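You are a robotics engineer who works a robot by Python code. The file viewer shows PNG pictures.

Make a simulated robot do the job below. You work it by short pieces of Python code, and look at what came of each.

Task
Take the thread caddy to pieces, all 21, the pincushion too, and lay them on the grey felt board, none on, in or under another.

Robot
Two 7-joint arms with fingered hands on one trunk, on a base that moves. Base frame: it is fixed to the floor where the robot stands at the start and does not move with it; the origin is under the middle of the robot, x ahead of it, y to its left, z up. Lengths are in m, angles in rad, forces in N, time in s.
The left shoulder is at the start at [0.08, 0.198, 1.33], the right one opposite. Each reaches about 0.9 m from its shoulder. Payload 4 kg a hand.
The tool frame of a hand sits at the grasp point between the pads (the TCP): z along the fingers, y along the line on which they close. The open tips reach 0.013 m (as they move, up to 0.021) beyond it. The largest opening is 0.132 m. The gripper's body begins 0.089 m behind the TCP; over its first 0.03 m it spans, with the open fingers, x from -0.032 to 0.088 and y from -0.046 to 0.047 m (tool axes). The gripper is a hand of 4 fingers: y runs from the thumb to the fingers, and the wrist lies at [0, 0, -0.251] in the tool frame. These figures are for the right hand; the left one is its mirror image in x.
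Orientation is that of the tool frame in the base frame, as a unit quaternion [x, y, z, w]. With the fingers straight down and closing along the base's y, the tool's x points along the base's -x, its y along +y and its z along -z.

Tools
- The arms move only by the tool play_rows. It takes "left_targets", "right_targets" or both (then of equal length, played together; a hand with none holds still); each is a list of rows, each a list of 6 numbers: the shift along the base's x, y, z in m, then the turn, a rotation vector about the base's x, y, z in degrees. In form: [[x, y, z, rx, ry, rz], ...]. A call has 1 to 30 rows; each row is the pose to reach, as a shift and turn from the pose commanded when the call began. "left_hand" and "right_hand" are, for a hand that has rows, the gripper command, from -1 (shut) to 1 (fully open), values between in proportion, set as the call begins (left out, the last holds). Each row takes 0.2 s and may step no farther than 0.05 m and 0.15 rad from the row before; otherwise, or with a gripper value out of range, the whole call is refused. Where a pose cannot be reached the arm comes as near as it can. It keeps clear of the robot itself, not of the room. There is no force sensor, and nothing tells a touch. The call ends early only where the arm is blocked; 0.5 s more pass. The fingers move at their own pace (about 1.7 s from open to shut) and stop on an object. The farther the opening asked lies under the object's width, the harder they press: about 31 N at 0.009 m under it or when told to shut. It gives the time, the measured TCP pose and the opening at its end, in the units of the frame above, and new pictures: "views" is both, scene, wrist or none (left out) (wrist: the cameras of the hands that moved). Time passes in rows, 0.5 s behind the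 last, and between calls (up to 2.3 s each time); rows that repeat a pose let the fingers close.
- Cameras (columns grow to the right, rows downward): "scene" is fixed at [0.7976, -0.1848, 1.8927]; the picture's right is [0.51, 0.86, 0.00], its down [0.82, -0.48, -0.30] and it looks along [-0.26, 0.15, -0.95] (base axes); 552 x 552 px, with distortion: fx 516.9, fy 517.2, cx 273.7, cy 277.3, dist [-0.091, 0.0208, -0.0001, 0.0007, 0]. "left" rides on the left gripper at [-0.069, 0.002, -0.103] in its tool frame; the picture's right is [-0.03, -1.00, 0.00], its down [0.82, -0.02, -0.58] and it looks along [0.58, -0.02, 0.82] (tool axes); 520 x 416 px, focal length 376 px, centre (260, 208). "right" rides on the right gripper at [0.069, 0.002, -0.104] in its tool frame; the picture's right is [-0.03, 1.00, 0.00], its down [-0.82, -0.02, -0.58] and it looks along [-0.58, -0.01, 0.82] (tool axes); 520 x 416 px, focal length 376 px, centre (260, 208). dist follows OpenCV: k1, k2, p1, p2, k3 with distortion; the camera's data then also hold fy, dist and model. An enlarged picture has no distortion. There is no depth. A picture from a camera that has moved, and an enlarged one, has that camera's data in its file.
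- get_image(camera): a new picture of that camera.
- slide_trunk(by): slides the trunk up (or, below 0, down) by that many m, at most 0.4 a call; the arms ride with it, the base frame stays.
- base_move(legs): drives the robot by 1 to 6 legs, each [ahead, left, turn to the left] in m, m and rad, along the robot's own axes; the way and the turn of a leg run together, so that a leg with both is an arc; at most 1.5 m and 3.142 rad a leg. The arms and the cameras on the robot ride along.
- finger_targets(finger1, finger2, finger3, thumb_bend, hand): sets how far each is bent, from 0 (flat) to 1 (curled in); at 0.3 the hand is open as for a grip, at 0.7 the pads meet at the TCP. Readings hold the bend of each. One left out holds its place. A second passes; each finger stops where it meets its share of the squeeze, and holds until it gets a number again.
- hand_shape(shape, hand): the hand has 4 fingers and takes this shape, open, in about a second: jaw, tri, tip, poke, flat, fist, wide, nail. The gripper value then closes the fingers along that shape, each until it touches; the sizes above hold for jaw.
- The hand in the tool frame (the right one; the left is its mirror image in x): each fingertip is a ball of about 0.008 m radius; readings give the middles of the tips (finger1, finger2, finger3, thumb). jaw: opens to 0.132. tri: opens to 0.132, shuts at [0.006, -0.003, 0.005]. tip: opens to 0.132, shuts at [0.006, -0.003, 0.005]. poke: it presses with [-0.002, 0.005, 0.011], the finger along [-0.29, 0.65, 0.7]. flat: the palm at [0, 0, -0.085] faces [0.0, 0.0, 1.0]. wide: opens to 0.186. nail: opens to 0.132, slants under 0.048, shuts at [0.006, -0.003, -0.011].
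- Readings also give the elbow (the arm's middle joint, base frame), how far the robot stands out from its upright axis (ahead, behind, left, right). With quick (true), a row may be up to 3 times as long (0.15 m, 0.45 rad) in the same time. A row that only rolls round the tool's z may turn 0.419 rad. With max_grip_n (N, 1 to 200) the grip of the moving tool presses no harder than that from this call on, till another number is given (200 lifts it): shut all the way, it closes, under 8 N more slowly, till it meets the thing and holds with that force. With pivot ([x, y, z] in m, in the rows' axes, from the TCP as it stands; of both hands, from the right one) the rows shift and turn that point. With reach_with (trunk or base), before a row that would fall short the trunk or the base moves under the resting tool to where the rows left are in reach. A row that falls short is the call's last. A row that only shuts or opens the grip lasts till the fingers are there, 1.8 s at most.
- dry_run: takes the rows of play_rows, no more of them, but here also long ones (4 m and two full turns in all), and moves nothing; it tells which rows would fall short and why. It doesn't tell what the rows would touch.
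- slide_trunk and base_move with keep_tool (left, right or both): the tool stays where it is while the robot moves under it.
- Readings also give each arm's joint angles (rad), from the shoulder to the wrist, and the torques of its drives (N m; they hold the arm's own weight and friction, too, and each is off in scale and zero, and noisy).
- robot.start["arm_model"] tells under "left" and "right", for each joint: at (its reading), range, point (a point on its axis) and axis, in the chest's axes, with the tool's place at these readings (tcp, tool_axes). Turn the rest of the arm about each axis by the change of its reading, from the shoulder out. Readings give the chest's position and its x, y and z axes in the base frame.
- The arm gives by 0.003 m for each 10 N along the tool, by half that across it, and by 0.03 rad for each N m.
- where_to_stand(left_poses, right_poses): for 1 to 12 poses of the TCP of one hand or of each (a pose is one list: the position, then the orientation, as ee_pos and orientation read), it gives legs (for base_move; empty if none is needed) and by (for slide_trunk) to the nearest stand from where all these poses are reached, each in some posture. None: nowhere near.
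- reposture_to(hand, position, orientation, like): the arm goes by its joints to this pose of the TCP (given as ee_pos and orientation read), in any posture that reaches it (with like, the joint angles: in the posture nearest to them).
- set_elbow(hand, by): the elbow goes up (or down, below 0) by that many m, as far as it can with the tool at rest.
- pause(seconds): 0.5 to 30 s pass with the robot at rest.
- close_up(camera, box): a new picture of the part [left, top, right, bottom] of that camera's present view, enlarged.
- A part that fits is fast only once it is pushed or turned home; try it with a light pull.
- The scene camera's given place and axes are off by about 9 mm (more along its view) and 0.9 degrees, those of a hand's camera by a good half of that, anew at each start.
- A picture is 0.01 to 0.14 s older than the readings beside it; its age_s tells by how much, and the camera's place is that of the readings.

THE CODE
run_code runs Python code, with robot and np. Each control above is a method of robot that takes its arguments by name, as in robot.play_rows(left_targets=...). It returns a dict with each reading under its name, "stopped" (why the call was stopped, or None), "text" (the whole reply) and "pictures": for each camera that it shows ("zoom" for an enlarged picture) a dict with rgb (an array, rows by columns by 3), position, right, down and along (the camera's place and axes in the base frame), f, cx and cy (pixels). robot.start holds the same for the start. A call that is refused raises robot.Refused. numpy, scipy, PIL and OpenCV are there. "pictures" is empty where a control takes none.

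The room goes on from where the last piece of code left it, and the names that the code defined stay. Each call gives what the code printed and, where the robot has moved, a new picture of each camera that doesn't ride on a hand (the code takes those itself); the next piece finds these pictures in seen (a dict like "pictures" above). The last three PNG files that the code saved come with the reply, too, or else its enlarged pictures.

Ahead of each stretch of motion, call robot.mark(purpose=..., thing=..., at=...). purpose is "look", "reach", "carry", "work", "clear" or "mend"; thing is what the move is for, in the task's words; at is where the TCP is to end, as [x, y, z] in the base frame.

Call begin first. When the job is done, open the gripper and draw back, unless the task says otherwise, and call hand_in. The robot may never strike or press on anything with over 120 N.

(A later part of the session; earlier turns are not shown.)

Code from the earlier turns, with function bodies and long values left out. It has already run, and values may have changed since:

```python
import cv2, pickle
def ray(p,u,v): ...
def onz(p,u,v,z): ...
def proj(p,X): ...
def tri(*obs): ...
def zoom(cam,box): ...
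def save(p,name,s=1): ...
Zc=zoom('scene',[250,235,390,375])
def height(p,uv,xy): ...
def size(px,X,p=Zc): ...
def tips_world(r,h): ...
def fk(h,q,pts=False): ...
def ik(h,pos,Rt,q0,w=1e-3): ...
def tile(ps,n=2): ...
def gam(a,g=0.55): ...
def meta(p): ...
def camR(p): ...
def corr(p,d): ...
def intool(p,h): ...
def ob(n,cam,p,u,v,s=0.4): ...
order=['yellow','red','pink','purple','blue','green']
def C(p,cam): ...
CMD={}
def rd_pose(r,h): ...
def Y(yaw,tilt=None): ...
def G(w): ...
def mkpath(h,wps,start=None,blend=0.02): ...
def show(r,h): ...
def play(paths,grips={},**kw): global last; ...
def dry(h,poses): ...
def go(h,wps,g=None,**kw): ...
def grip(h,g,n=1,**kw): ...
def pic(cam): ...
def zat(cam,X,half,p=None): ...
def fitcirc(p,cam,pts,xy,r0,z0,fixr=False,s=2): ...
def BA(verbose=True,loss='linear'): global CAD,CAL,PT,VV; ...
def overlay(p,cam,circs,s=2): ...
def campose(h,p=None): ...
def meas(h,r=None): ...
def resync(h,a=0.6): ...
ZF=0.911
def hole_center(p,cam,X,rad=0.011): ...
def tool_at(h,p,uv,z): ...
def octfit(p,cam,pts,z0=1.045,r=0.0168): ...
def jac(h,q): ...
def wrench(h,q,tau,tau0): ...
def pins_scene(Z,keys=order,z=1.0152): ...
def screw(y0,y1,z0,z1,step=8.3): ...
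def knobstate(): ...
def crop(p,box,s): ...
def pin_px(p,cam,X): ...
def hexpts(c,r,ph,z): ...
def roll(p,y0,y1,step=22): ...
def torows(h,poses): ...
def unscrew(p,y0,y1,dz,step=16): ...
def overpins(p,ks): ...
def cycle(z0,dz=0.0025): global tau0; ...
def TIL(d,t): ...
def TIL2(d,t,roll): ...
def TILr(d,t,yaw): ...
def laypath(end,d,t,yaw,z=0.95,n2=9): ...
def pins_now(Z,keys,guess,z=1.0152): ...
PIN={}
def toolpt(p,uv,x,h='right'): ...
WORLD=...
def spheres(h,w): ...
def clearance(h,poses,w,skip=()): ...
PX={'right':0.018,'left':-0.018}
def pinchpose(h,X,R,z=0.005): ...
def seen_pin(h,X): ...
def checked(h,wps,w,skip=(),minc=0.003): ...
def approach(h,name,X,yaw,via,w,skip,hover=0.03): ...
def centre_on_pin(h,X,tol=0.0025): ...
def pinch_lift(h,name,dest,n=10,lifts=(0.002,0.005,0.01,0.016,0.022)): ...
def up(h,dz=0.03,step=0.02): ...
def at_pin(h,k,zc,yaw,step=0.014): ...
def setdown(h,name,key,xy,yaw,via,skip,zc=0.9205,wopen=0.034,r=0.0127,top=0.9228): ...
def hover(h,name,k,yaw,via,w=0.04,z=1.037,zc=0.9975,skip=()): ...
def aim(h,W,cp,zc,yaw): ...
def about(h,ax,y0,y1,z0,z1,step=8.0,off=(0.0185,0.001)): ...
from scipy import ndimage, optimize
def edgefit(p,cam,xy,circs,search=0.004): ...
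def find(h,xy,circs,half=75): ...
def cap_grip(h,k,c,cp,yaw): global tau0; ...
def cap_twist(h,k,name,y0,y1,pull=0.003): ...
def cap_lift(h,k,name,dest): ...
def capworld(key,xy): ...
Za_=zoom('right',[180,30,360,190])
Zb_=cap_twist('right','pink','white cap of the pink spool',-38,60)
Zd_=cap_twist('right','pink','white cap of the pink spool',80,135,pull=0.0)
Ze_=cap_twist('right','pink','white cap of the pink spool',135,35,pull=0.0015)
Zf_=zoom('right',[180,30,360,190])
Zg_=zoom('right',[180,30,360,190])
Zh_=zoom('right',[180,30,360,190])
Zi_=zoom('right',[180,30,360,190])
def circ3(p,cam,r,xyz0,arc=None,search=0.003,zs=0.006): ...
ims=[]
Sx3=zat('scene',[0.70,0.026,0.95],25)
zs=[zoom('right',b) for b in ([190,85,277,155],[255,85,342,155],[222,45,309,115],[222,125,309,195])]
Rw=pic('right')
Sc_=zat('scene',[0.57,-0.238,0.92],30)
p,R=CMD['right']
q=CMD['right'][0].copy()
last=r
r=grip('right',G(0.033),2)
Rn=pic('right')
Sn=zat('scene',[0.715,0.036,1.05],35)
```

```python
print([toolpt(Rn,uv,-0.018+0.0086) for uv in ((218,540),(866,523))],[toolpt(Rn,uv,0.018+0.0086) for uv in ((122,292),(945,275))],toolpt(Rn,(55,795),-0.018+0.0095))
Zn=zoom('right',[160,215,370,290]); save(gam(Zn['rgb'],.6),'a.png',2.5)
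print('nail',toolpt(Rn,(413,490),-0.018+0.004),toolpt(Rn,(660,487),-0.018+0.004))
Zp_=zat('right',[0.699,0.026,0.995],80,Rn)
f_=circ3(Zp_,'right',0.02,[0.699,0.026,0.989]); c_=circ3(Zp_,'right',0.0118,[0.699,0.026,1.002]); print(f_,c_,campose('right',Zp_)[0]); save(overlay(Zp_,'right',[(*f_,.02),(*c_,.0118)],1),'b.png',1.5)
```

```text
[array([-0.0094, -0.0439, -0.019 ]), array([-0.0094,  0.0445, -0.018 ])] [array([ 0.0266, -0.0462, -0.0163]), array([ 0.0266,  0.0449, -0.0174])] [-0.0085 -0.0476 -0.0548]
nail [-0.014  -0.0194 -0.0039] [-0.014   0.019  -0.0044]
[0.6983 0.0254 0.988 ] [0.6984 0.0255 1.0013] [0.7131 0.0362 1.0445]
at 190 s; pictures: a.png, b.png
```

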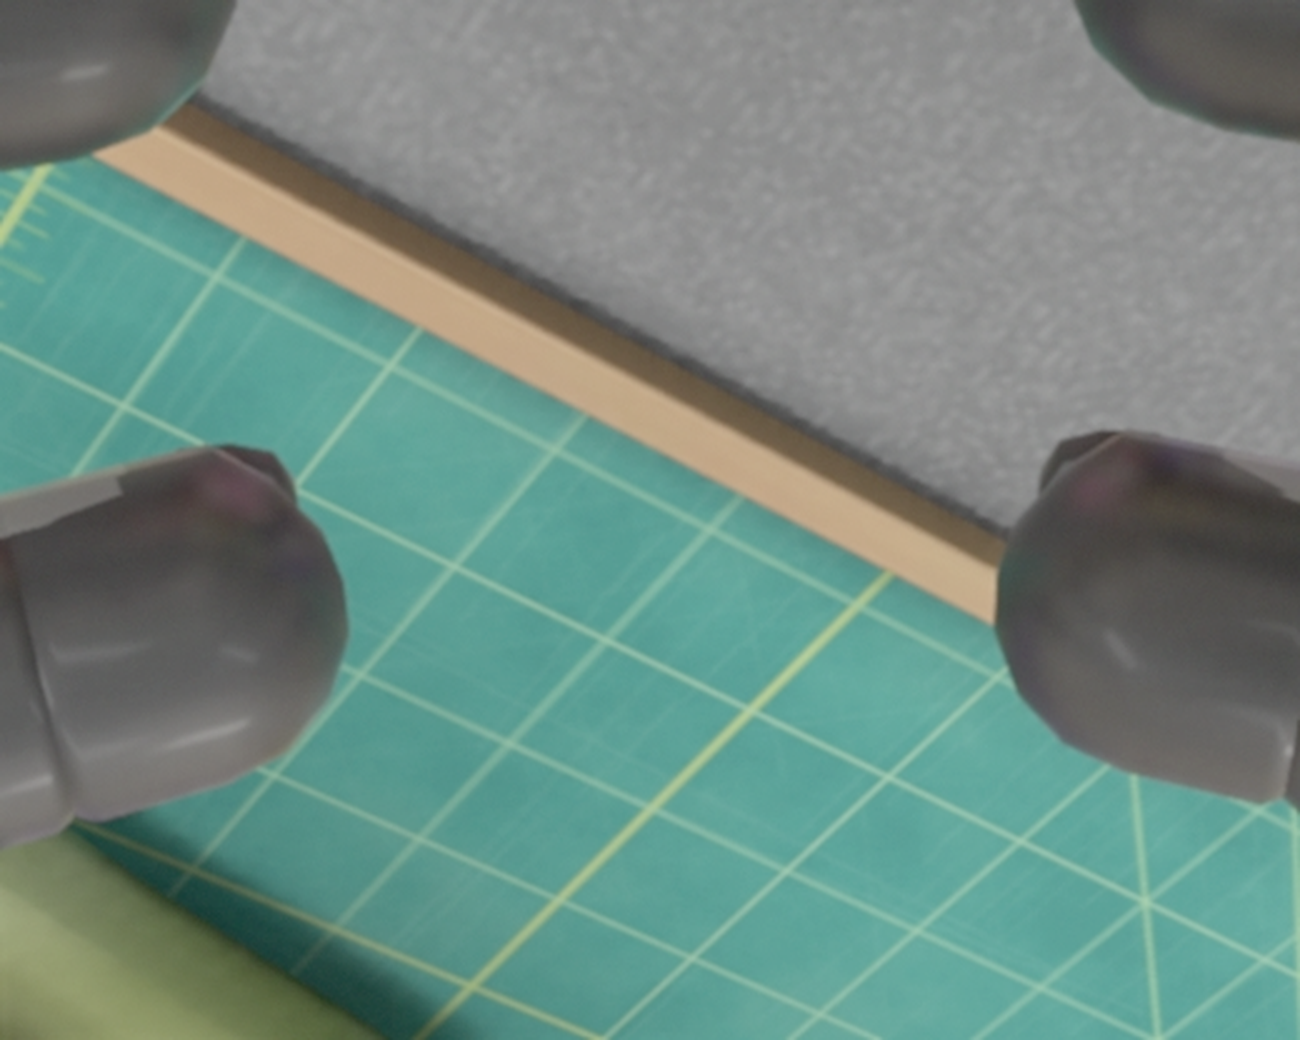

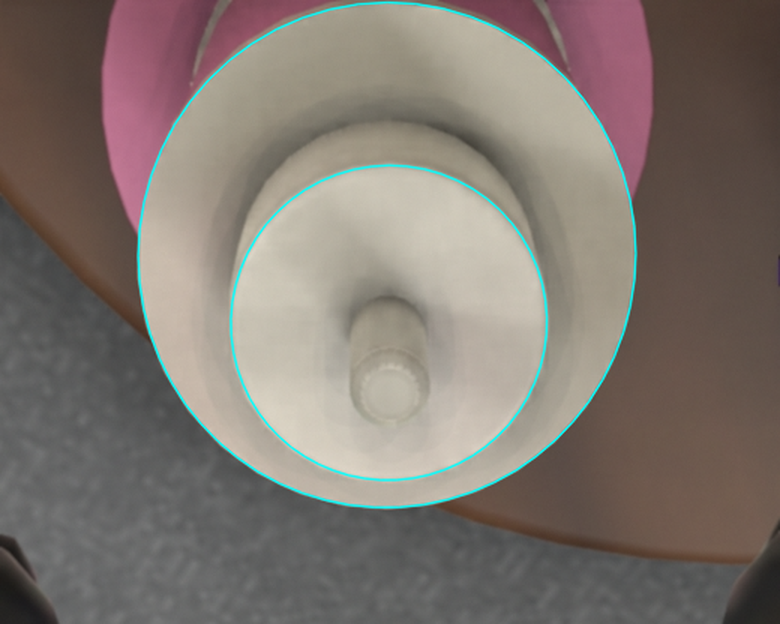

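```python
SHAPE={'right':'nail','left':'jaw'}
def spheres(h,w):
    yt=w/2+0.008; S=[]
    if SHAPE[h]=='nail' and w<=0.048: pts=[(yt,-.011,.0088),(yt+.020,-.018,.0118),(max(yt+.024,.043),-.054,.0135),(.036,-.09,.014)]
    else:
        yd=yt+np.interp(w,[0,.048,.062,.097,.132],[.0185,.0145,.012,.0055,-.004]); ym=np.interp(w,[0,.048,.132],[.041,.053,.066])
        pts=[(yt,.005,.0088),(yd,-.011,.0118),(ym,-.043,.0135),(.036,-.09,.014)]
    for sx in (-1,1):
        for sy in (-1,1):
            P=[np.array([sx*.018,sy*y,z,r]) for y,z,r in pts]
            for a,b in zip(P[:-1],P[1:]): S+=[a+(b-a)*t for t in np.linspace(0,1,5)]
    m=1 if h=='right' else -1
    S+=[np.array([m*.072,0,-.108,.022]),np.array([m*.045,0,-.115,.02]),np.array([-m*.05,0,-.135,.02])]+[np.array([0,y,-.12,.036]) for y in (-.02,0,.02)]
    return np.array(S)
def pinchpose(h,X,R,z=None):
    z=(-0.011 if SHAPE[h]=='nail' else 0.005) if z is None else z
    return np.array(X,float)-R.apply([PX[h],0,z])
def aim_cap(h,c_,cp,yaw,over=0.0088):
    """c_: centre of the collar top as seen; the ball centres go 'over' above the flange (13.2 mm under the collar top)"""
    X=CMD[h][0]+(c_-cp)+[0,0,-0.0132+over]; return pinchpose(h,X,Y(yaw))
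cp=campose('right',Zp_)[0]; tp=aim_cap('right',c_,cp,8); print(tp)
ps=checked('right',[(tp+[0,0,0.024],Y(8),0.02),(tp+[0,0,0.008],Y(8),0.012),(tp,Y(8),0.005)],0.030,['spool_pink','peg_pink'])
tau0=np.array(last['right_joint torques'])
play({'right':ps},{'right':G(0.029)}); print(last['right_fingertips'],meas('right')[0]); print('   wrench',wrench('right',last['right_joint angles'],last['right_joint torques'],tau0))
Zj_=zoom('right',[170,50,370,230]); f_=circ3(Zj_,'right',0.02,[0.699,0.026,0.989]); cp,cR=campose('right',Zj_); print('flange in tool',cR.inv().apply(f_-cp)); save(Zj_,'a.png',1.6)
```

```text
[0.7172 0.0279 0.9885]
   rows 8 clearance (0.0098, 'bob_purple', 7)
right t 191.8 pos [0.7185 0.0289 0.9881] err [ 0.0013  0.001  -0.0004] rot err [0.23 0.02 0.26] w 0.0285 stopped None chest z 1.4333
   q [-0.356, 0.806, 0.176, 0.665, 2.473, 2.018, 1.114] tau [0.73, 20.46, 12.19, 6.43, 0.2, -0.04, -0.11]
[[0.0177, 0.0224, -0.0102], [-0.0183, 0.0226, -0.0111], [-0.0188, -0.0217, -0.0112], [0.0188, -0.0236, -0.0098]] [0.7175 0.0284 0.9877]
   wrench [ 0.6  -0.07 -0.9   0.11  0.03 -0.01]
flange in tool [ 0.0184  0.0003 -0.0018]
at 192 s; pictures: scene, a.png
```

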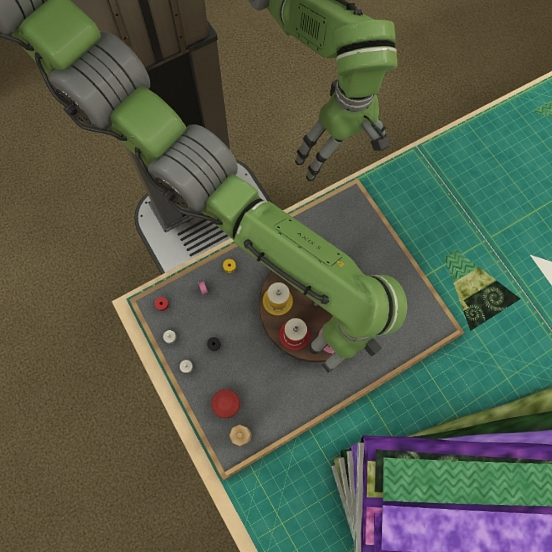

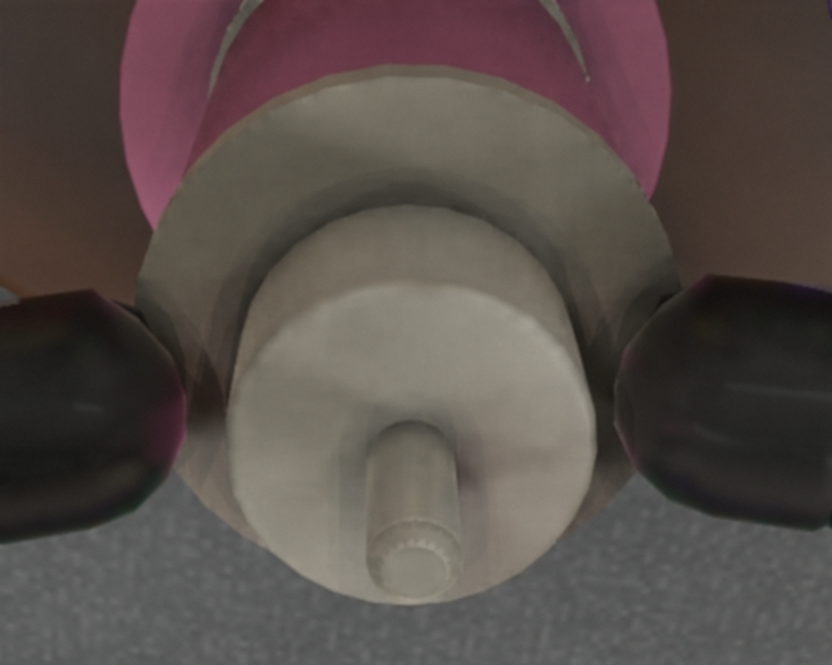

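```python
tau0=np.array(last['right_joint torques'])
r=grip('right',-1,3,max_grip_n=6); ft=np.array(r['right_fingertips']); print(r['right_fingertips'],ft[0,1]-ft[3,1]); Zk_=zoom('right',[170,50,370,230])
robot.mark(purpose='carry',thing='white cap of the pink spool',at=[0.728,-0.11,0.91])
p,R=CMD['right']
r=play({'right':[(p+[0,0,dz],R) for dz in (0.001,0.003,0.006,0.008)]}); ft=np.array(r['right_fingertips']); print(r['right_fingertips'],ft[0,1]-ft[3,1],meas('right')[0])
print('   wrench',wrench('right',last['right_joint angles'],last['right_joint torques'],tau0))
Zl_=zoom('right',[170,50,370,230]); save(tile([Zk_,Zl_]),'a.png',1.4); print('flange',circ3(Zl_,'right',0.02,[0.699,0.026,0.992]))
```

```text
right t 193.1 pos [0.7192 0.0283 0.9875] err [ 0.002   0.0004 -0.001 ] rot err [0.23 0.02 0.26] w 0.0126 stopped None chest z 1.4333
   q [-0.356, 0.81, 0.173, 0.661, 2.477, 2.012, 1.115] tau [0.58, 20.82, 12.12, 6.21, 0.04, -0.02, -0.04]
[[0.0179, 0.0204, -0.0108], [-0.0186, 0.0074, -0.0097], [-0.0176, -0.0073, -0.0102], [0.018, -0.0218, -0.0115]] 0.0422
right t 194.5 pos [0.7195 0.0283 0.9954] err [ 0.0023  0.0004 -0.0011] rot err [0.23 0.02 0.26] w 0.0079 stopped None chest z 1.4333
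   q [-0.356, 0.801, 0.194, 0.67, 2.459, 2.044, 1.098] tau [0.16, 20.71, 12.39, 6.32, 0.31, 0.21, -0.09]
[[0.0181, 0.0186, -0.0103], [-0.0181, 0.0066, -0.0112], [-0.018, -0.0057, -0.0108], [0.0182, -0.0163, -0.0096]] 0.0349 [0.7189 0.0281 0.9955]
   wrench [-1.19  0.32  1.03 -0.05 -0.01 -0.02]
flange [0.6994 0.0261 0.989 ]
at 194 s; pictures: scene, a.png
```

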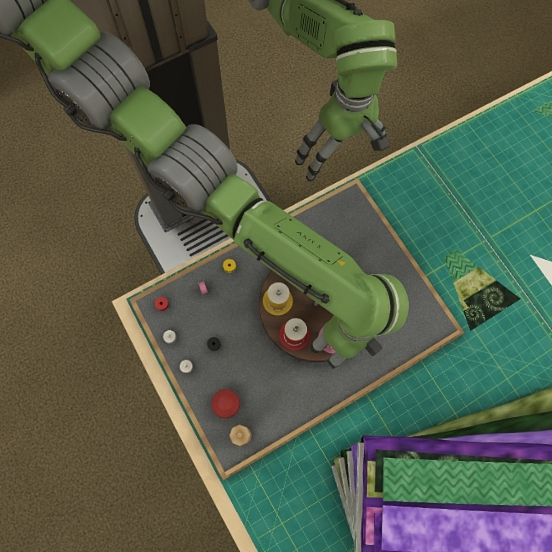

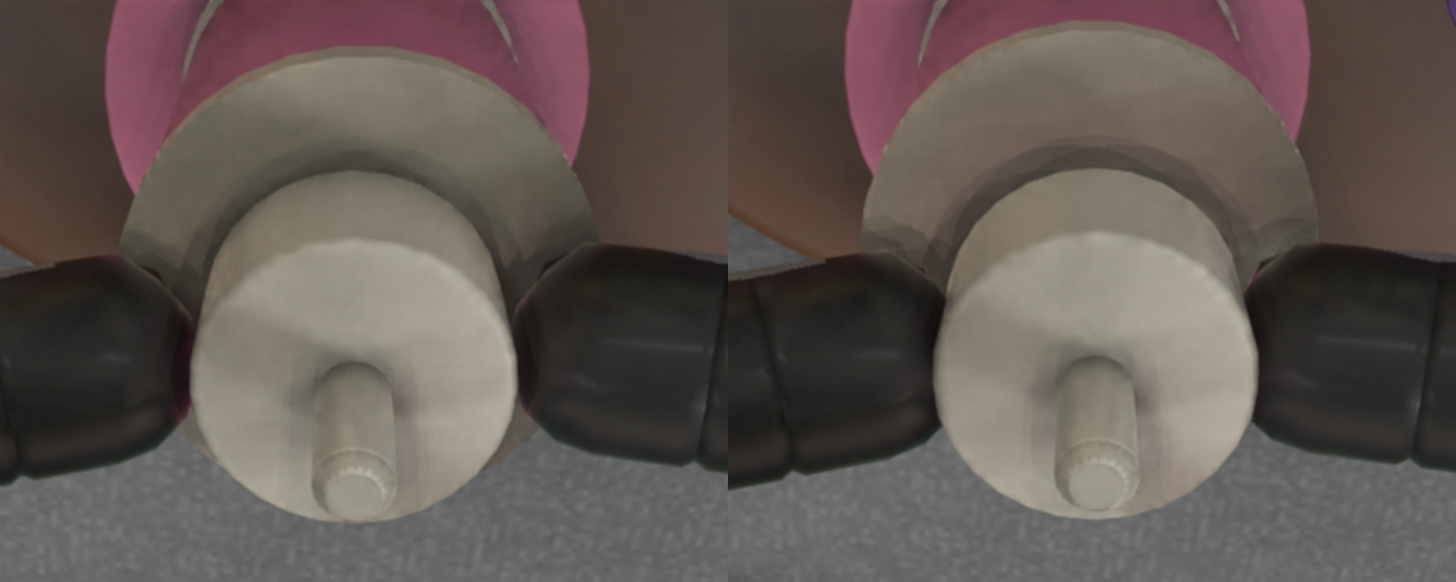

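```python
for kk in ('peg_pink','pin_pink'): del WORLD[kk]
WORLD['rod_pink']=(0.699,0.026,0.004,1.002)
R_=Y(8)
for xy in ((0.71,-0.11),(0.715,-0.113),(0.72,-0.113)):
    for yaw in (0,8,15): tp=pinchpose('right',[*xy,0.9205],Y(yaw)); print(xy,yaw,clearance('right',[(tp,Y(yaw))],0.04),dry('right',[(tp,Y(yaw))])[:70])
```

```text
(0.71, -0.11) 0 (0.0065, 'base', 0) every row is in reach
(0.71, -0.11) 8 (0.0024, 'base', 0) every row is in reach
(0.71, -0.11) 15 (-0.0002, 'base', 0) every row is in reach
(0.715, -0.113) 0 (0.0074, 'cushion', 0) every row is in reach
(0.715, -0.113) 8 (0.0078, 'base', 0) every row is in reach
(0.715, -0.113) 15 (0.0051, 'base', 0) every row is in reach
(0.72, -0.113) 0 (0.0092, 'cushion', 0) every row is in reach
(0.72, -0.113) 8 (0.0111, 'base', 0) every row is in reach
(0.72, -0.113) 15 (0.0082, 'base', 0) every row is in reach
at 194 s; pictures: scene
```

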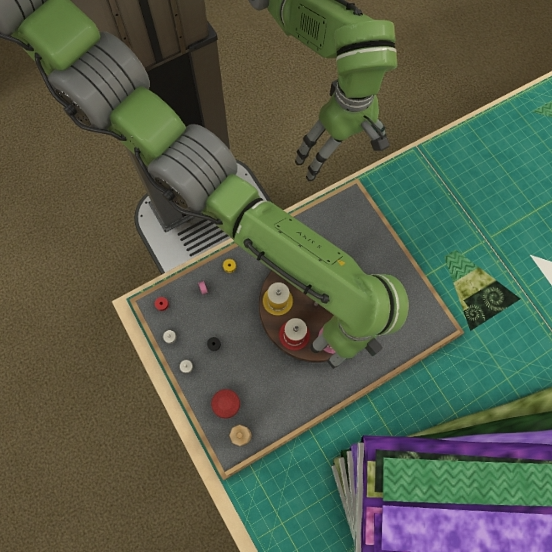

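```python
def setdown(h,name,key,xy,yaw,via,skip,zc=0.9207,wopen=0.034,r=0.0127,top=0.9228):
    R=Y(yaw); tp=pinchpose(h,[*xy,zc],R); oc=clearance(h,[(tp,R)],wopen+0.008); print('   open clearance',oc)
    if oc[0]<0.002: raise RuntimeError('tight')
    robot.mark(purpose='carry',thing=name,at=[float(v) for v in tp])
    ps=checked(h,via+[(tp+[0,0,0.03],R,0.04),(tp+[0,0,0.008],R,0.018),(tp,R,0.007)],0.022,skip)
    play({h:ps}); ft=np.array(last[h+'_fingertips']); print('  ',meas(h)[0],'gap',round(ft[0,1]-ft[3,1],4)); Ra=pic(h)
    robot.mark(purpose='clear',thing=name,at=[float(v) for v in tp+[0,0,0.03]])
    rr=grip(h,G(wopen),1); print('  ',rr[h+'_fingertips']); Rb=pic(h); WORLD['L_'+key]=(xy[0],xy[1],r,top)
    return Ra,Rb
p,R=CMD['right']
Ra,Rb=setdown('right','white cap of the pink spool','cap_pink',[0.72,-0.113],6,[(p+[0,0,0.024],None,0.012),([0.738,-0.105,1.012],None,0.035)],['rod_pink','spool_pink'],zc=0.9212)
capworld('cap_pink',(0.72,-0.113)); save(tile([Ra,Rb]),'a.png',1.5)
```

```text
open clearance (0.0111, 'cushion', 0)
   rows 12 clearance (0.0149, 'bob_purple', 0)
right t 197.9 pos [ 0.7384 -0.1117  0.9102] err [ 0.0005 -0.0006  0.    ] rot err [-0.11 -0.01 -0.04] w 0.0079 stopped None chest z 1.4333
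   q [-0.117, 0.862, 0.007, 0.557, 2.616, 1.71, 1.063] tau [1.27, 20.54, 11.16, 5.64, 0.12, -0.06, 0.03]
   [ 0.7382 -0.1113  0.9101] gap 0.0349
right t 199.4 pos [ 0.7385 -0.1118  0.9098] err [ 0.0006 -0.0007 -0.0004] rot err [-0.11 -0.01 -0.04] w 0.035 stopped None chest z 1.4333
   q [-0.117, 0.864, 0.005, 0.555, 2.618, 1.707, 1.065] tau [0.59, 20.64, 11.64, 5.81, 0.08, -0.02, -0.11]
   [[0.0181, 0.0266, -0.0105], [-0.0178, 0.0249, -0.0104], [-0.0176, -0.025, -0.0109], [0.0181, -0.0248, -0.0113]]
at 199 s; pictures: scene, a.png
```

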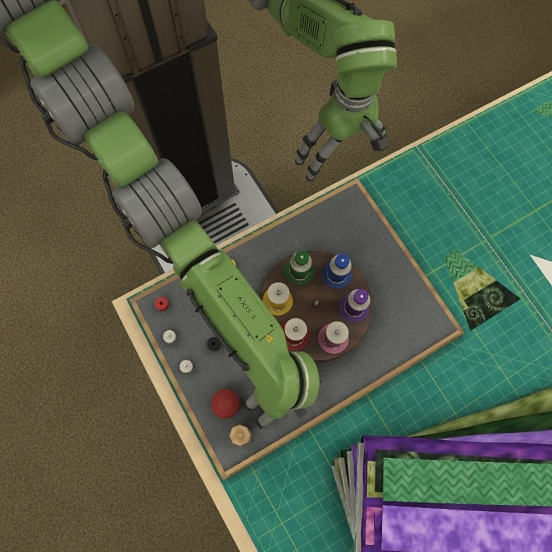

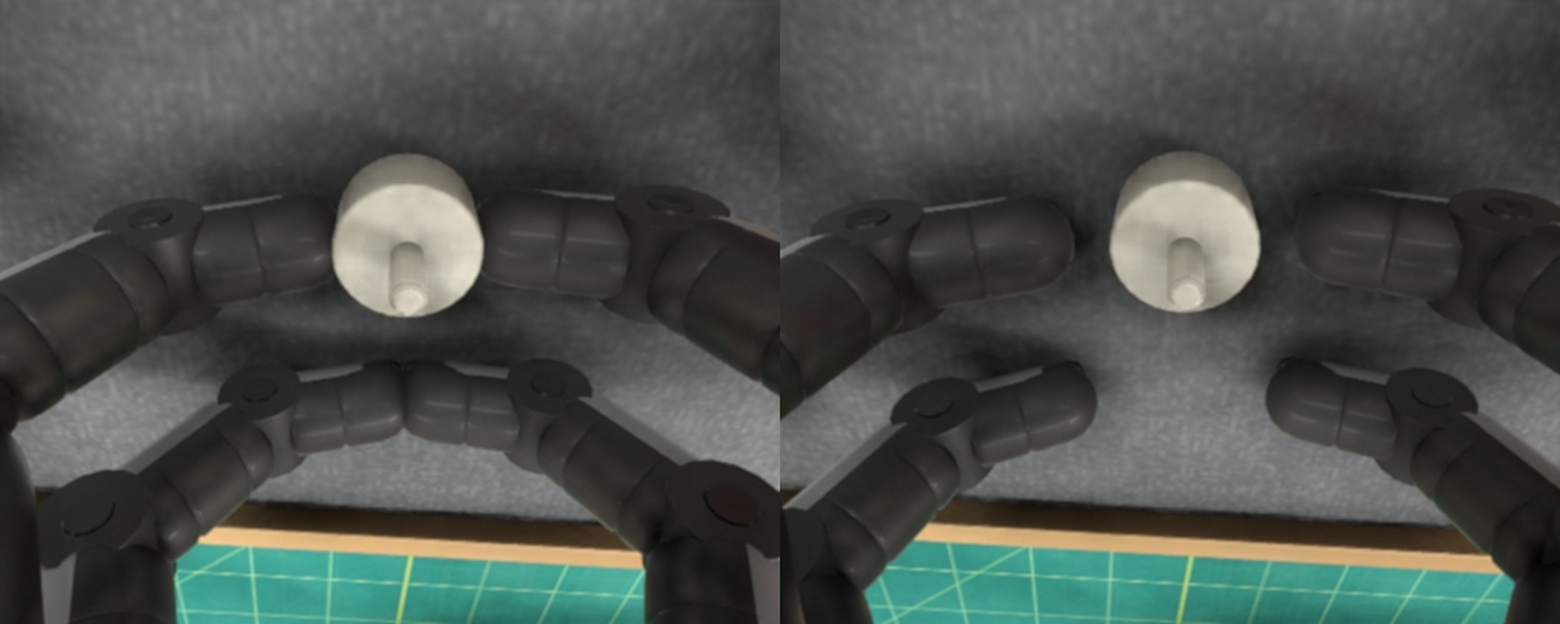

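```python
Sx=zoom('scene',[250,235,390,375])
def scene_circ(Z,xy,r,z): 
    return edgefit(Z,'scene',xy,[(r,z,1)],0.005)
for k in order:
    c=scene_circ(Sx,PIN[k][:2],0.02,0.989); c0=scene_circ(Zc,PT[k][:2],0.02,0.989); n=PT[k][:2]+c-c0; print(k,PIN[k][:2],n)
    PIN[k]=np.r_[n,1.0152]
    for pre in ('spool_','peg_','pin_','bob_','rod_'):
        if pre+k in WORLD: WORLD[pre+k]=(n[0],n[1])+WORLD[pre+k][2:]
cb=np.mean([PIN[k][:2] for k in order],0); print(cb); WORLD['base']=(*cb,0.1085,0.933); WORLD['stud']=(*cb,0.004,0.947)
ps=checked('right',[(CMD['right'][0]+[0,0,0.04],None,0.02),([0.72,-0.09,1.04],Y(12),0.04),([*PIN['red'][:2],1.048],Y(24),0.04)],0.036,['L_cap_pink','L_cap_pink_pin'])
robot.mark(purpose='reach',thing='red spool',at=[*PIN['red'][:2],0.98])
play({'right':ps}); SHAPE['right']='jaw'; print(clearance('right',[tuple(CMD['right'])],0.132))
last=robot.hand_shape(shape='jaw',hand='right')
def best_yaws(h,xy,z,w,skip,rng=range(-110,200,10)):
    return [(y,clearance(h,[(np.r_[xy,z],Y(y))],w,skip)[0]) for y in rng]
print('red',best_yaws('right',PIN['red'][:2],0.98,0.05,['spool_red','rod_red'],range(-30,80,10)))
for xy in ((0.535,-0.178),(0.555,-0.11),(0.645,-0.125)): print(xy,best_yaws('right',xy,0.958,0.05,[],range(-40,140,15)))
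SPC=[(0.02,0.989,1)]
c,cp,im=find('right',PIN['red'][:2],SPC,80); save(im,'a.png',1.3)
```

```text
yellow [ 0.5813 -0.0276] [ 0.5828 -0.0261]
red [ 0.6544 -0.0352] [ 0.6554 -0.0337]
pink [0.6981 0.0247] [0.699  0.0266]
purple [0.668  0.0928] [0.6684 0.0937]
blue [0.5939 0.1003] [0.5951 0.101 ]
green [0.5497 0.04  ] [0.5521 0.0412]
[0.6255 0.0338]
   rows 8 clearance (0.0148, 'cushion', 0)
right t 201.5 pos [ 0.656  -0.0329  1.0472] err [ 0.0006  0.0008 -0.0008] rot err [ 0.11  0.02 -0.21] w 0.0351 stopped None chest z 1.4331
   q [-0.286, 0.29, 0.771, 0.885, 2.136, 2.529, 0.435] tau [0.63, 16.67, 12.95, 5.88, 0.05, 0.11, -0.09]
(0.0458, 'bob_green', 0)
red [(-30, -0.0027), (-20, -0.0068), (-10, -0.0068), (0, -0.0028), (10, 0.0041), (20, 0.0122), (30, 0.0095), (40, 0.0015), (50, -0.0051), (60, -0.0084), (70, -0.0076)]
(0.535, -0.178) [(-40, 0.0173), (-25, 0.0155), (-10, 0.0186), (5, 0.0169), (20, 0.014), (35, 0.015), (50, 0.0193), (65, 0.0158), (80, 0.0139), (95, 0.0157), (110, 0.0213), (125, 0.0217)]
(0.555, -0.11) [(-40, 0.0012), (-25, 0.0043), (-10, 0.0035), (5, 0.0015), (20, 0.0081), (35, 0.0201), (50, 0.0265), (65, 0.0244), (80, 0.0212), (95, 0.0199), (110, 0.0167), (125, 0.007)]
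(0.645, -0.125) [(-40, 0.0084), (-25, 0.0044), (-10, 0.0091), (5, 0.0056), (20, 0.0055), (35, 0.0134), (50, 0.0164), (65, 0.0184), (80, 0.0248), (95, 0.0291), (110, 0.0268), (125, 0.0188)]
   found [ 0.6564 -0.0342] expected [ 0.6554 -0.0337] in tool [-0.0012 -0.0014  0.0592]
at 203 s; pictures: scene, a.png
```

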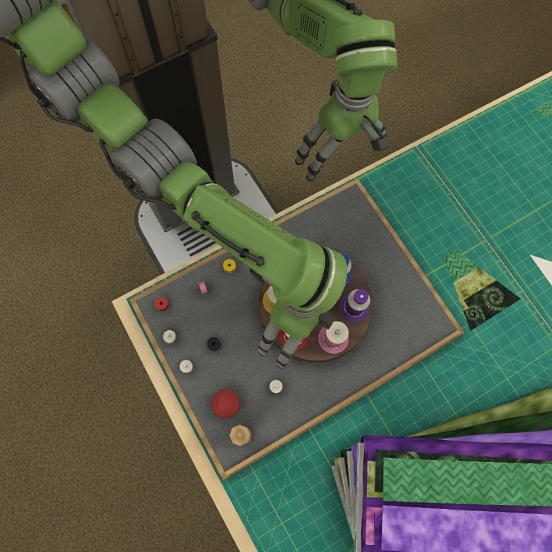

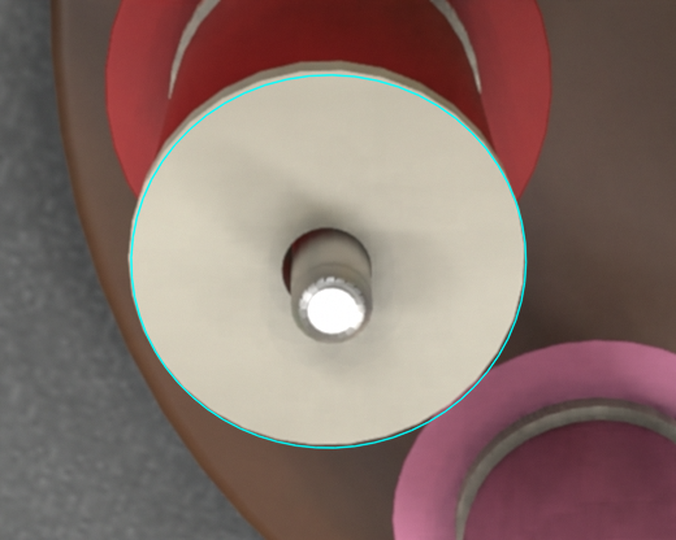

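```python
ZS=0.980
def spool_pick(h,k,c,cp,yaw,slow=0,n=10):
    global tau0
    mp=meas(h)[0]; tp=np.r_[CMD[h][0][:2]+(np.array(c)-cp[:2]),ZS+CMD[h][0][2]-mp[2]]; R=Y(yaw); z0=CMD[h][0][2]
    if slow: ps=[(np.r_[tp[:2],z],R) for z in np.interp(np.arange(1,10),[0,4,8,9],[z0,1.026,tp[2]+0.004,tp[2]])]
    else: ps=mkpath(h,[(tp+[0,0,0.012],R,0.02),(tp,R,0.01)])
    print('   clearance',clearance(h,ps,0.05,['spool_'+k,'rod_'+k]),clearance(h,ps[:4],0.1,['spool_'+k,'rod_'+k]) if slow else '')
    play({h:ps},{h:G(0.046)}); tau0=np.array(last[h+'_joint torques'])
    r=grip(h,-1,2,max_grip_n=n); print('  ',r[h+'_fingertips']); return pic(h)
def spool_lift(h,k,dest,dzs=(0.002,0.007,0.016,0.03,0.046,0.062,0.074,0.081)):
    robot.mark(purpose='carry',thing=k+' spool',at=[float(v) for v in dest])
    p,R=CMD[h]; r=play({h:[(p+[0,0,dz],R) for dz in dzs]}); print('  ',r[h+'_fingertips'])
    Z=zoom(h,[140,40,380,300]); cp,cR=campose(h,Z); f_=circ3(Z,h,0.02,cp+[0,0,0.010]); T=cR.inv().apply(f_-cp); print('   flange in tool',T)
    return pic(h),T
Ra=spool_pick('right','red',c,cp,22,slow=1)
Rb,T=spool_lift('right','red',[0.535,-0.178,0.958]); save(tile([Ra,Rb]),'a.png',1.5)
Sx=zat('scene',[0.655,-0.034,0.98],45); save(Sx,'b.png',1.3)
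```

```text
clearance (0.0123, 'spool_pink', 8) (0.033, 'spool_pink', 3)
right t 204.7 pos [ 0.6571 -0.0337  0.9796] err [-0.0001  0.0006 -0.0005] rot err [ 0.09  0.13 -0.21] w 0.0461 stopped None chest z 1.4331
   q [-0.283, 0.332, 0.541, 0.939, 2.314, 2.281, 0.646] tau [0.95, 16.28, 12.09, 6.95, 0.07, -0.05, -0.08]
right t 206.4 pos [ 0.657  -0.0336  0.9798] err [-0.0002  0.0007 -0.0003] rot err [ 0.11  0.02 -0.21] w 0.0213 stopped None chest z 1.433
   q [-0.283, 0.33, 0.543, 0.941, 2.314, 2.281, 0.646] tau [0.88, 16.19, 11.93, 6.47, 0.12, 0.02, -0.08]
   [[0.0188, 0.0164, 0.0055], [-0.0181, 0.0168, 0.004], [-0.0183, -0.0168, 0.0057], [0.0193, -0.0165, 0.0048]]
right t 209.2 pos [ 0.6573 -0.0352  1.061 ] err [ 0.0001 -0.0009 -0.0001] rot err [ 0.11  0.02 -0.21] w 0.0208 stopped None chest z 1.433
   q [-0.283, 0.307, 0.791, 0.871, 2.093, 2.583, 0.424] tau [0.72, 16.8, 12.31, 6.14, 0.13, 0.01, -0.04]
   [[0.0188, 0.0164, 0.0055], [-0.0177, 0.0173, 0.0054], [-0.0183, -0.0168, 0.0057], [0.0193, -0.0165, 0.0048]]
   flange in tool [ 0.0002 -0.0002 -0.0105]
at 209 s; pictures: scene, a.png, b.png
```

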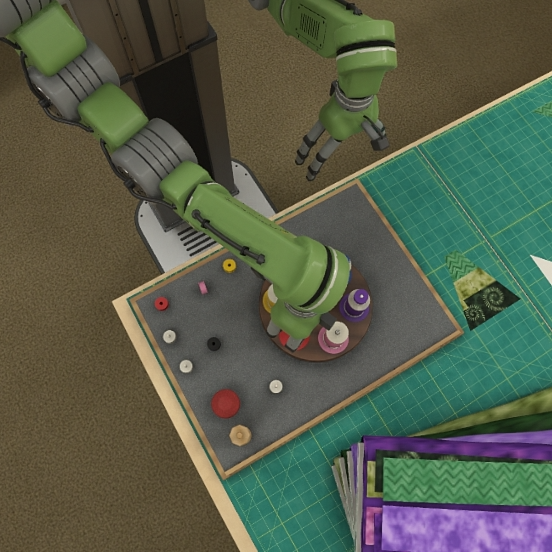

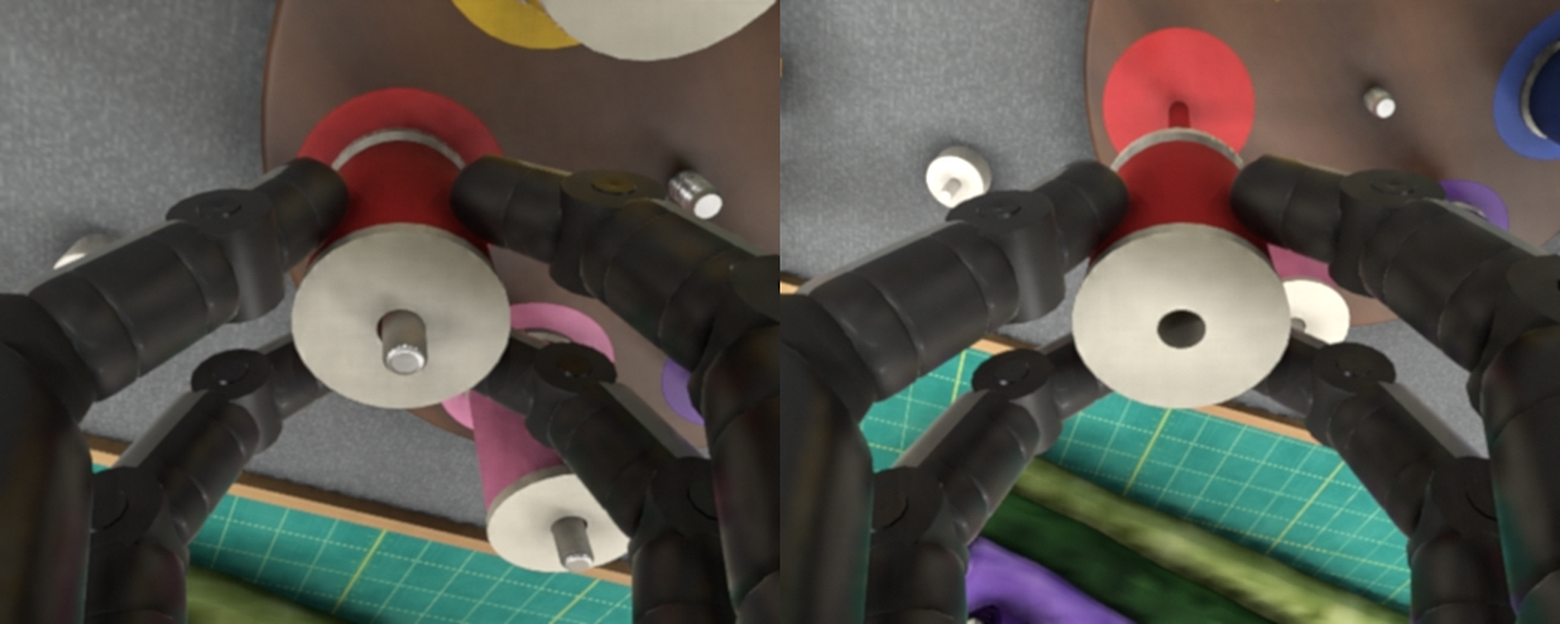

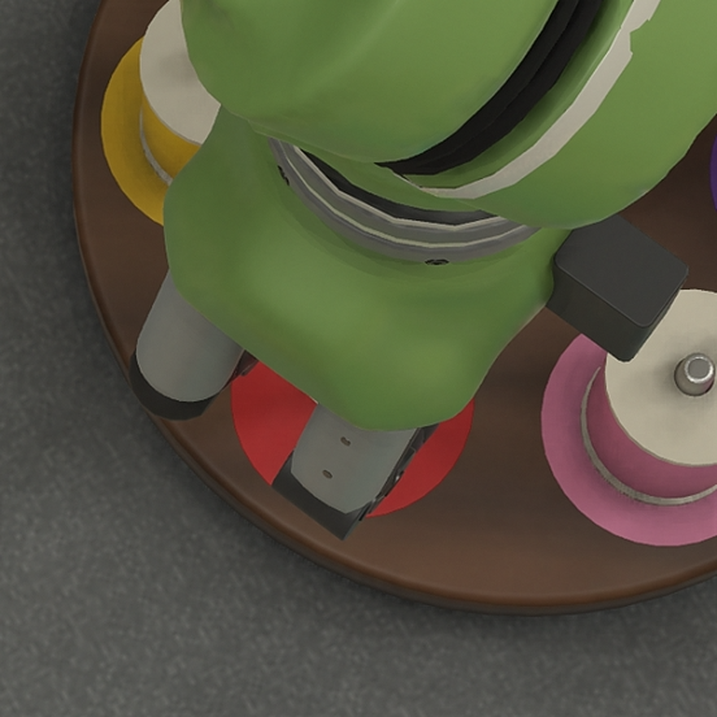

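```python
def spool_down(h,k,xy,yaw,via,T):
    global tau0
    del WORLD['spool_'+k]; R=Y(yaw); tp=np.r_[xy,ZF+0.055+T[2]+0.0003]
    oc=clearance(h,[(tp,R)],0.052); print('   open clearance',oc)
    if oc[0]<0.003: raise RuntimeError('tight')
    ps=checked(h,via+[(tp+[0,0,0.05],R,0.04),(tp+[0,0,0.008],R,0.022),(tp,R,0.007)],0.024)
    # the spool's own foot against everything else
    m=min((np.hypot(p[0]-x,p[1]-y)-r-0.02,n) for p,_ in ps for n,(x,y,r,zt) in WORLD.items() if p[2]-0.055-T[2]<zt+0.004); print('   foot clearance',m)
    if m[0]<0.005: raise RuntimeError('foot')
    play({h:ps}); print('  ',meas(h)[0]); Ra=pic(h)
    robot.mark(purpose='clear',thing=k+' spool',at=[float(v) for v in tp+[0,0,0.04]])
    rr=grip(h,G(0.046),1); WORLD['L_spool_'+k]=(xy[0],xy[1],0.02,0.967); return Ra,pic(h)
Ra,Rb=spool_down('right','red',[0.535,-0.178],50,[([0.61,-0.11,1.055],Y(36),0.04)],T); save(tile([Ra,Rb]),'a.png',1.5)
print('pink',best_yaws('right',PIN['pink'][:2],0.98,0.05,['spool_pink','rod_pink'],range(30,130,10)))
```

```text
open clearance (0.0172, 'L_bob_pink', 0)
   rows 10 clearance (0.0232, 'black', 9)
   foot clearance (np.float64(0.022129280498653262), 'black')
right t 211.7 pos [ 0.536  -0.179   0.9556] err [ 0.001  -0.001  -0.0002] rot err [ 0.15 -0.06  0.16] w 0.0211 stopped None chest z 1.4324
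   q [0.003, -0.358, 0.972, 1.234, 2.276, 2.34, -0.175] tau [0.81, 7.22, 10.27, 5.65, 0.06, -0.05, -0.09]
   [ 0.5356 -0.1779  0.9559]
right t 213.0 pos [ 0.5366 -0.1781  0.955 ] err [ 0.0016 -0.0001 -0.0008] rot err [0.1  0.05 0.16] w 0.0475 stopped None chest z 1.4336
   q [0.003, -0.358, 0.969, 1.234, 2.278, 2.339, -0.173] tau [0.9, 9.11, 10.24, 5.92, 0.06, 0.0, -0.13]
pink [(30, -0.0031), (40, -0.0074), (50, -0.0076), (60, -0.0036), (70, 0.0032), (80, 0.0113), (90, 0.0196), (100, 0.0178), (110, 0.0103), (120, 0.0057)]
at 213 s; pictures: scene, a.png
```

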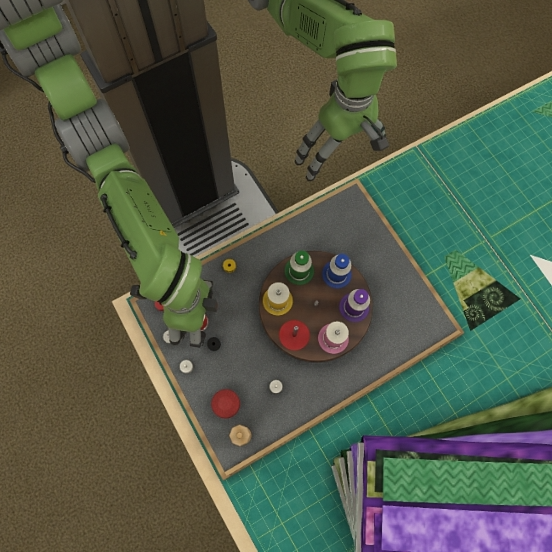

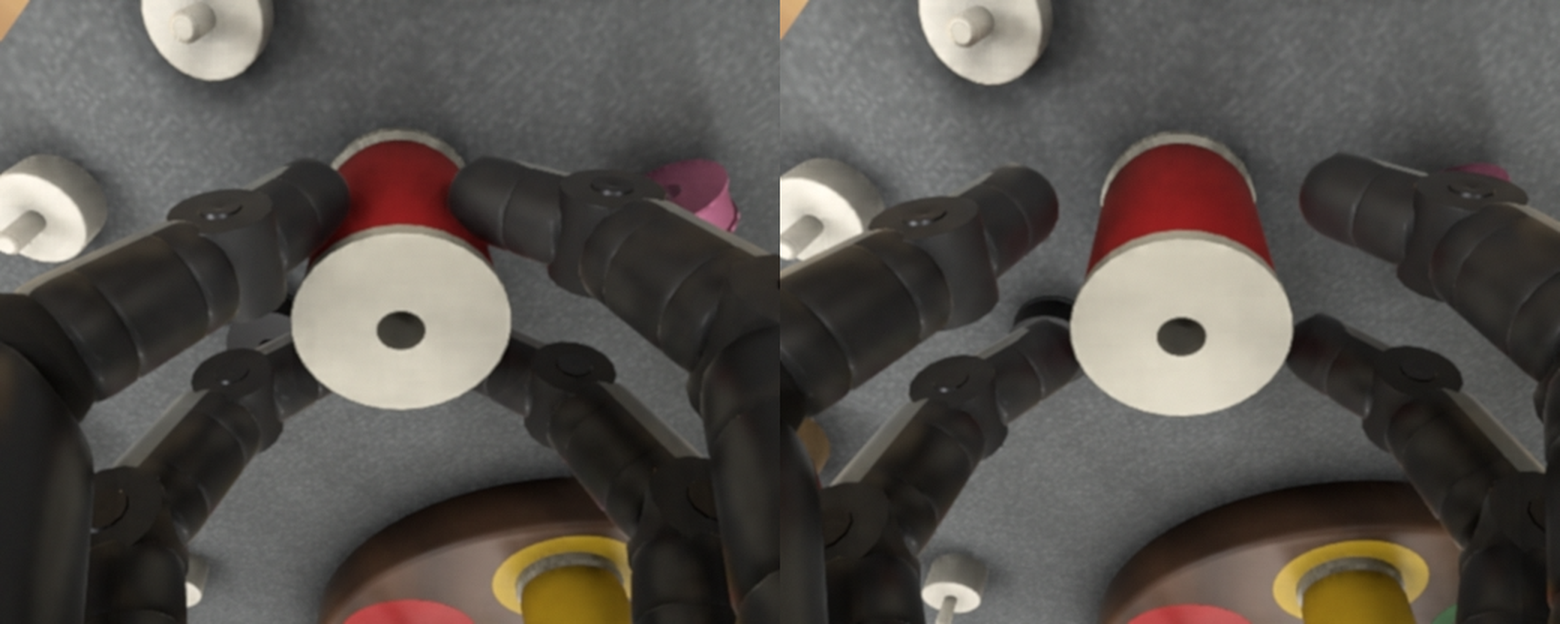

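```python
import inspect
S=pic('scene'); save(S,'s.png',2)
```

```text
at 213 s; pictures: s.png
```

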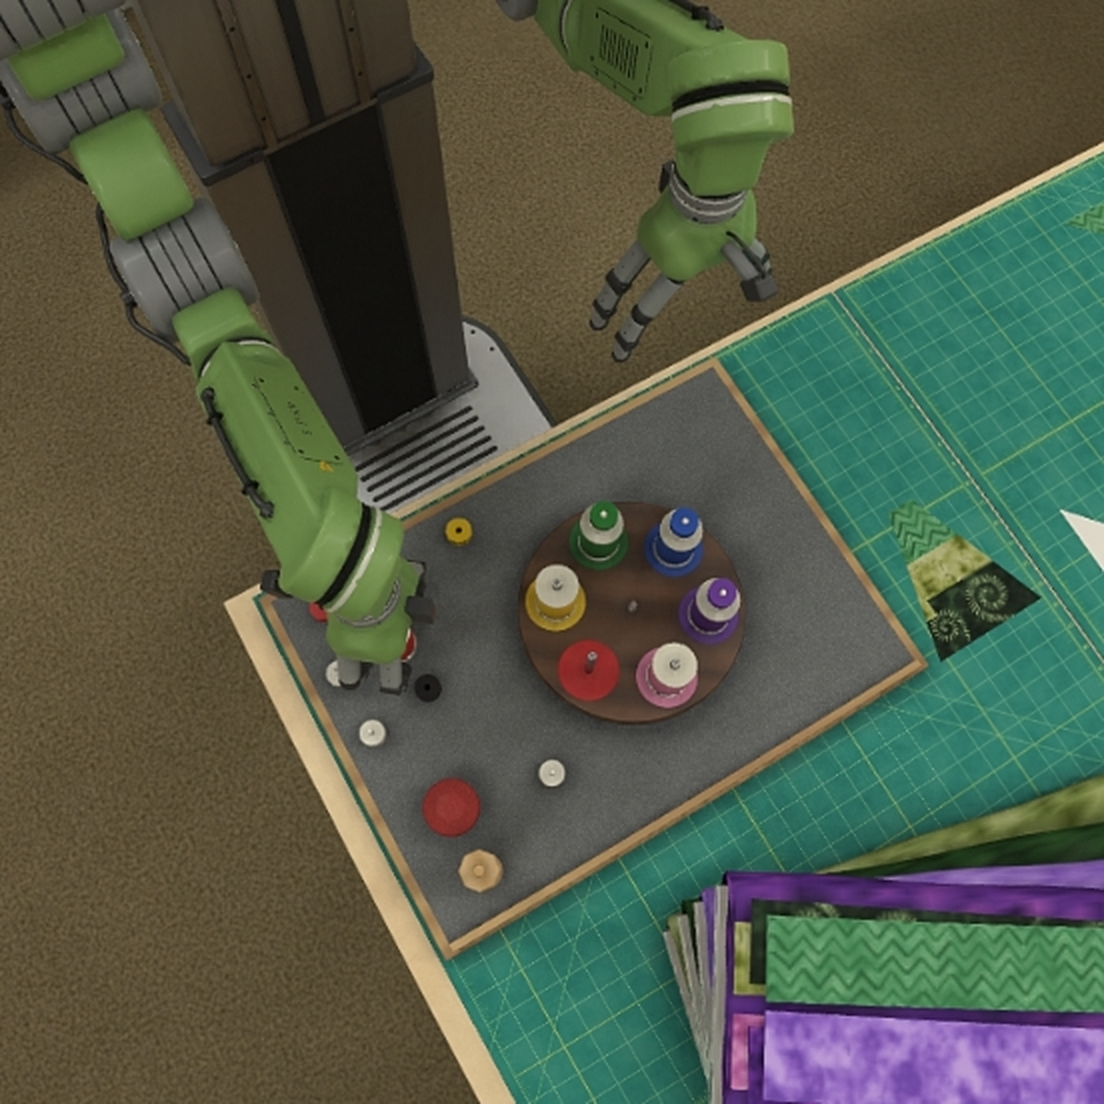

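```python
h='right'
print(best_yaws(h,PIN['pink'][:2],0.98,0.052,['spool_pink','rod_pink'],range(40,150,10)))
print(best_yaws(h,PIN['yellow'][:2],0.98,0.052,['spool_yellow','rod_yellow'],range(-110,200,10)))
for xy in [(0.645,-0.125),(0.555,-0.11)]:
    print(xy,best_yaws(h,xy,0.956,0.052,[],range(-60,150,10)))
```

```text
[(40, -0.0079), (50, -0.008), (60, -0.0039), (70, 0.0031), (80, 0.0114), (90, 0.0198), (100, 0.0177), (110, 0.0101), (120, 0.0053), (130, 0.0055), (140, 0.0106)]
[(-110, 0.0033), (-100, 0.0095), (-90, 0.0081), (-80, 0.0037), (-70, 0.0045), (-60, 0.0102), (-50, 0.0183), (-40, 0.0193), (-30, 0.0108), (-20, 0.0026), (-10, -0.0042), (0, -0.008), (10, -0.0075), (20, -0.0029), (30, -0.0035), (40, -0.0077), (50, -0.0078), (60, -0.0037), (70, 0.0033), (80, 0.0095), (90, 0.0081), (100, 0.0037), (110, 0.0045), (120, 0.0102), (130, 0.0183), (140, 0.0193), (150, 0.0108), (160, 0.0026), (170, -0.0042), (180, -0.008), (190, -0.0075)]
(0.645, -0.125) [(-60, 0.0211), (-50, 0.0175), (-40, 0.0151), (-30, 0.0138), (-20, 0.0134), (-10, 0.0139), (0, 0.0155), (10, 0.0156), (20, 0.0144), (30, 0.0135), (40, 0.0135), (50, 0.0145), (60, 0.0159), (70, 0.0186), (80, 0.0237), (90, 0.0264), (100, 0.0267), (110, 0.0257), (120, 0.0211), (130, 0.0175), (140, 0.0151)]
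(0.555, -0.11) [(-60, -0.0007), (-50, -0.0078), (-40, -0.0117), (-30, -0.0107), (-20, -0.0052), (-10, -0.007), (0, -0.0115), (10, -0.0111), (20, -0.006), (30, 0.0015), (40, 0.0101), (50, 0.0183), (60, 0.0249), (70, 0.0212), (80, 0.0193), (90, 0.0191), (100, 0.0162), (110, 0.0077), (120, -0.0007), (130, -0.0078), (140, -0.0117)]
at 213 s; pictures: none, as the robot has not moved
```

```python
h='right'; k='pink'
robot.mark(purpose='reach',thing='pink spool',at=[0.699,0.0266,0.98])
ps=checked(h,up(h,0.045,0.022)+[([0.59,-0.125,1.04],Y(65),0.04),([*PIN[k][:2],1.04],Y(90),0.04)],0.052,['L_spool_red'])
play({h:ps})
c,cp,im=find(h,PIN[k][:2],SPC); save(im,'a.png')
```

```text
rows 10 clearance (0.0249, 'L_bob_pink', 0)
right t 215.5 pos [0.6997 0.0275 1.0396] err [ 0.0007  0.0009 -0.0004] rot err [ 0.16  0.16 -0.16] w 0.0464 stopped None chest z 1.4328
   q [-0.365, 0.592, 0.627, 0.543, 2.367, 2.201, -0.408] tau [1.27, 19.22, 12.66, 6.7, 0.09, -0.11, 0.03]
   found [0.7    0.0271] expected [0.699  0.0266] in tool [-0.     -0.0014  0.0502]
at 215 s; pictures: scene, a.png
```

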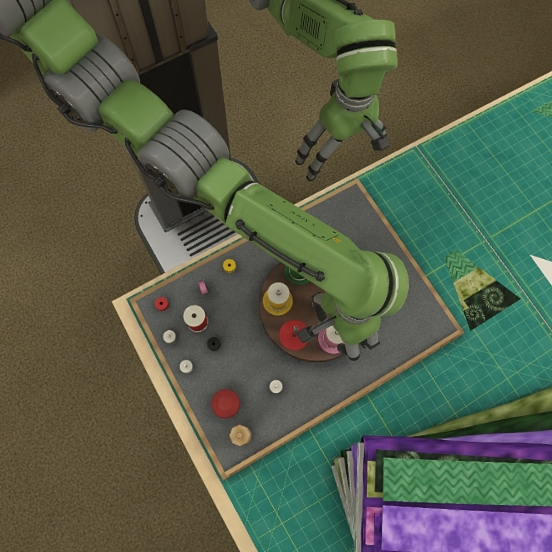

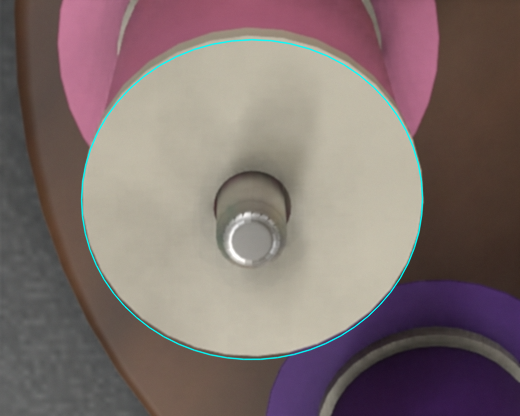

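```python
A=spool_pick(h,k,c,cp,90)
ft=np.array(last[h+'_fingertips']); gap=ft[0,1]-ft[3,1]; print(gap)
if not 0.035<gap<0.056: raise RuntimeError('odd grip')
B,T=spool_lift(h,k,[0.645,-0.125,0.956])
save(tile([A,B]),'a.png')
```

```text
clearance (0.0193, 'spool_purple', 4) 
right t 217.0 pos [0.7005 0.0273 0.9797] err [ 0.0002  0.0006 -0.0009] rot err [ 0.24  0.08 -0.32] w 0.0464 stopped None chest z 1.4328
   q [-0.363, 0.632, 0.443, 0.555, 2.487, 1.995, -0.29] tau [0.46, 19.04, 12.5, 6.38, 0.07, -0.05, -0.08]
right t 218.7 pos [0.7001 0.0273 0.9796] err [-0.0002  0.0006 -0.001 ] rot err [ 0.08  0.08 -0.32] w 0.017 stopped None chest z 1.4328
   q [-0.363, 0.635, 0.442, 0.553, 2.487, 1.991, -0.29] tau [0.71, 19.74, 12.74, 6.62, 0.11, 0.14, -0.1]
   [[0.0183, 0.0183, 0.0044], [-0.0178, 0.0193, 0.0048], [-0.0186, -0.0156, 0.0051], [0.0195, -0.0148, 0.0056]]
0.033100000000000004
Traceback (most recent call last):
  File "code105", line 3, in <module>
    if not 0.035<gap<0.056: raise RuntimeError('odd grip')
                            ^^^^^^^^^^^^^^^^^^^^^^^^^^^^^^
RuntimeError: odd grip
at 219 s; pictures: scene
```

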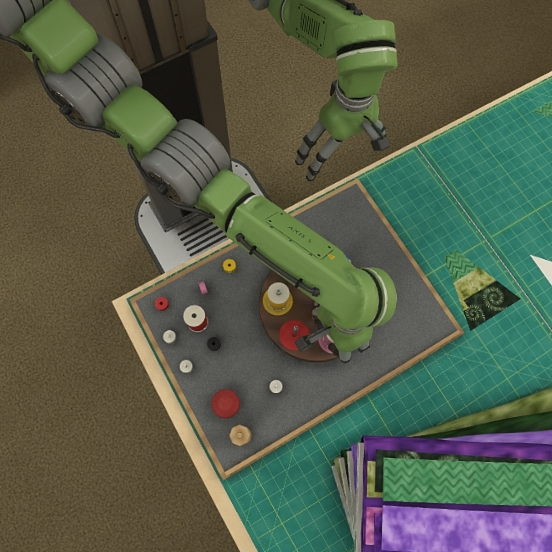

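```python
save(A,'a.png',1.5)
```

```text
at 219 s; pictures: a.png
```

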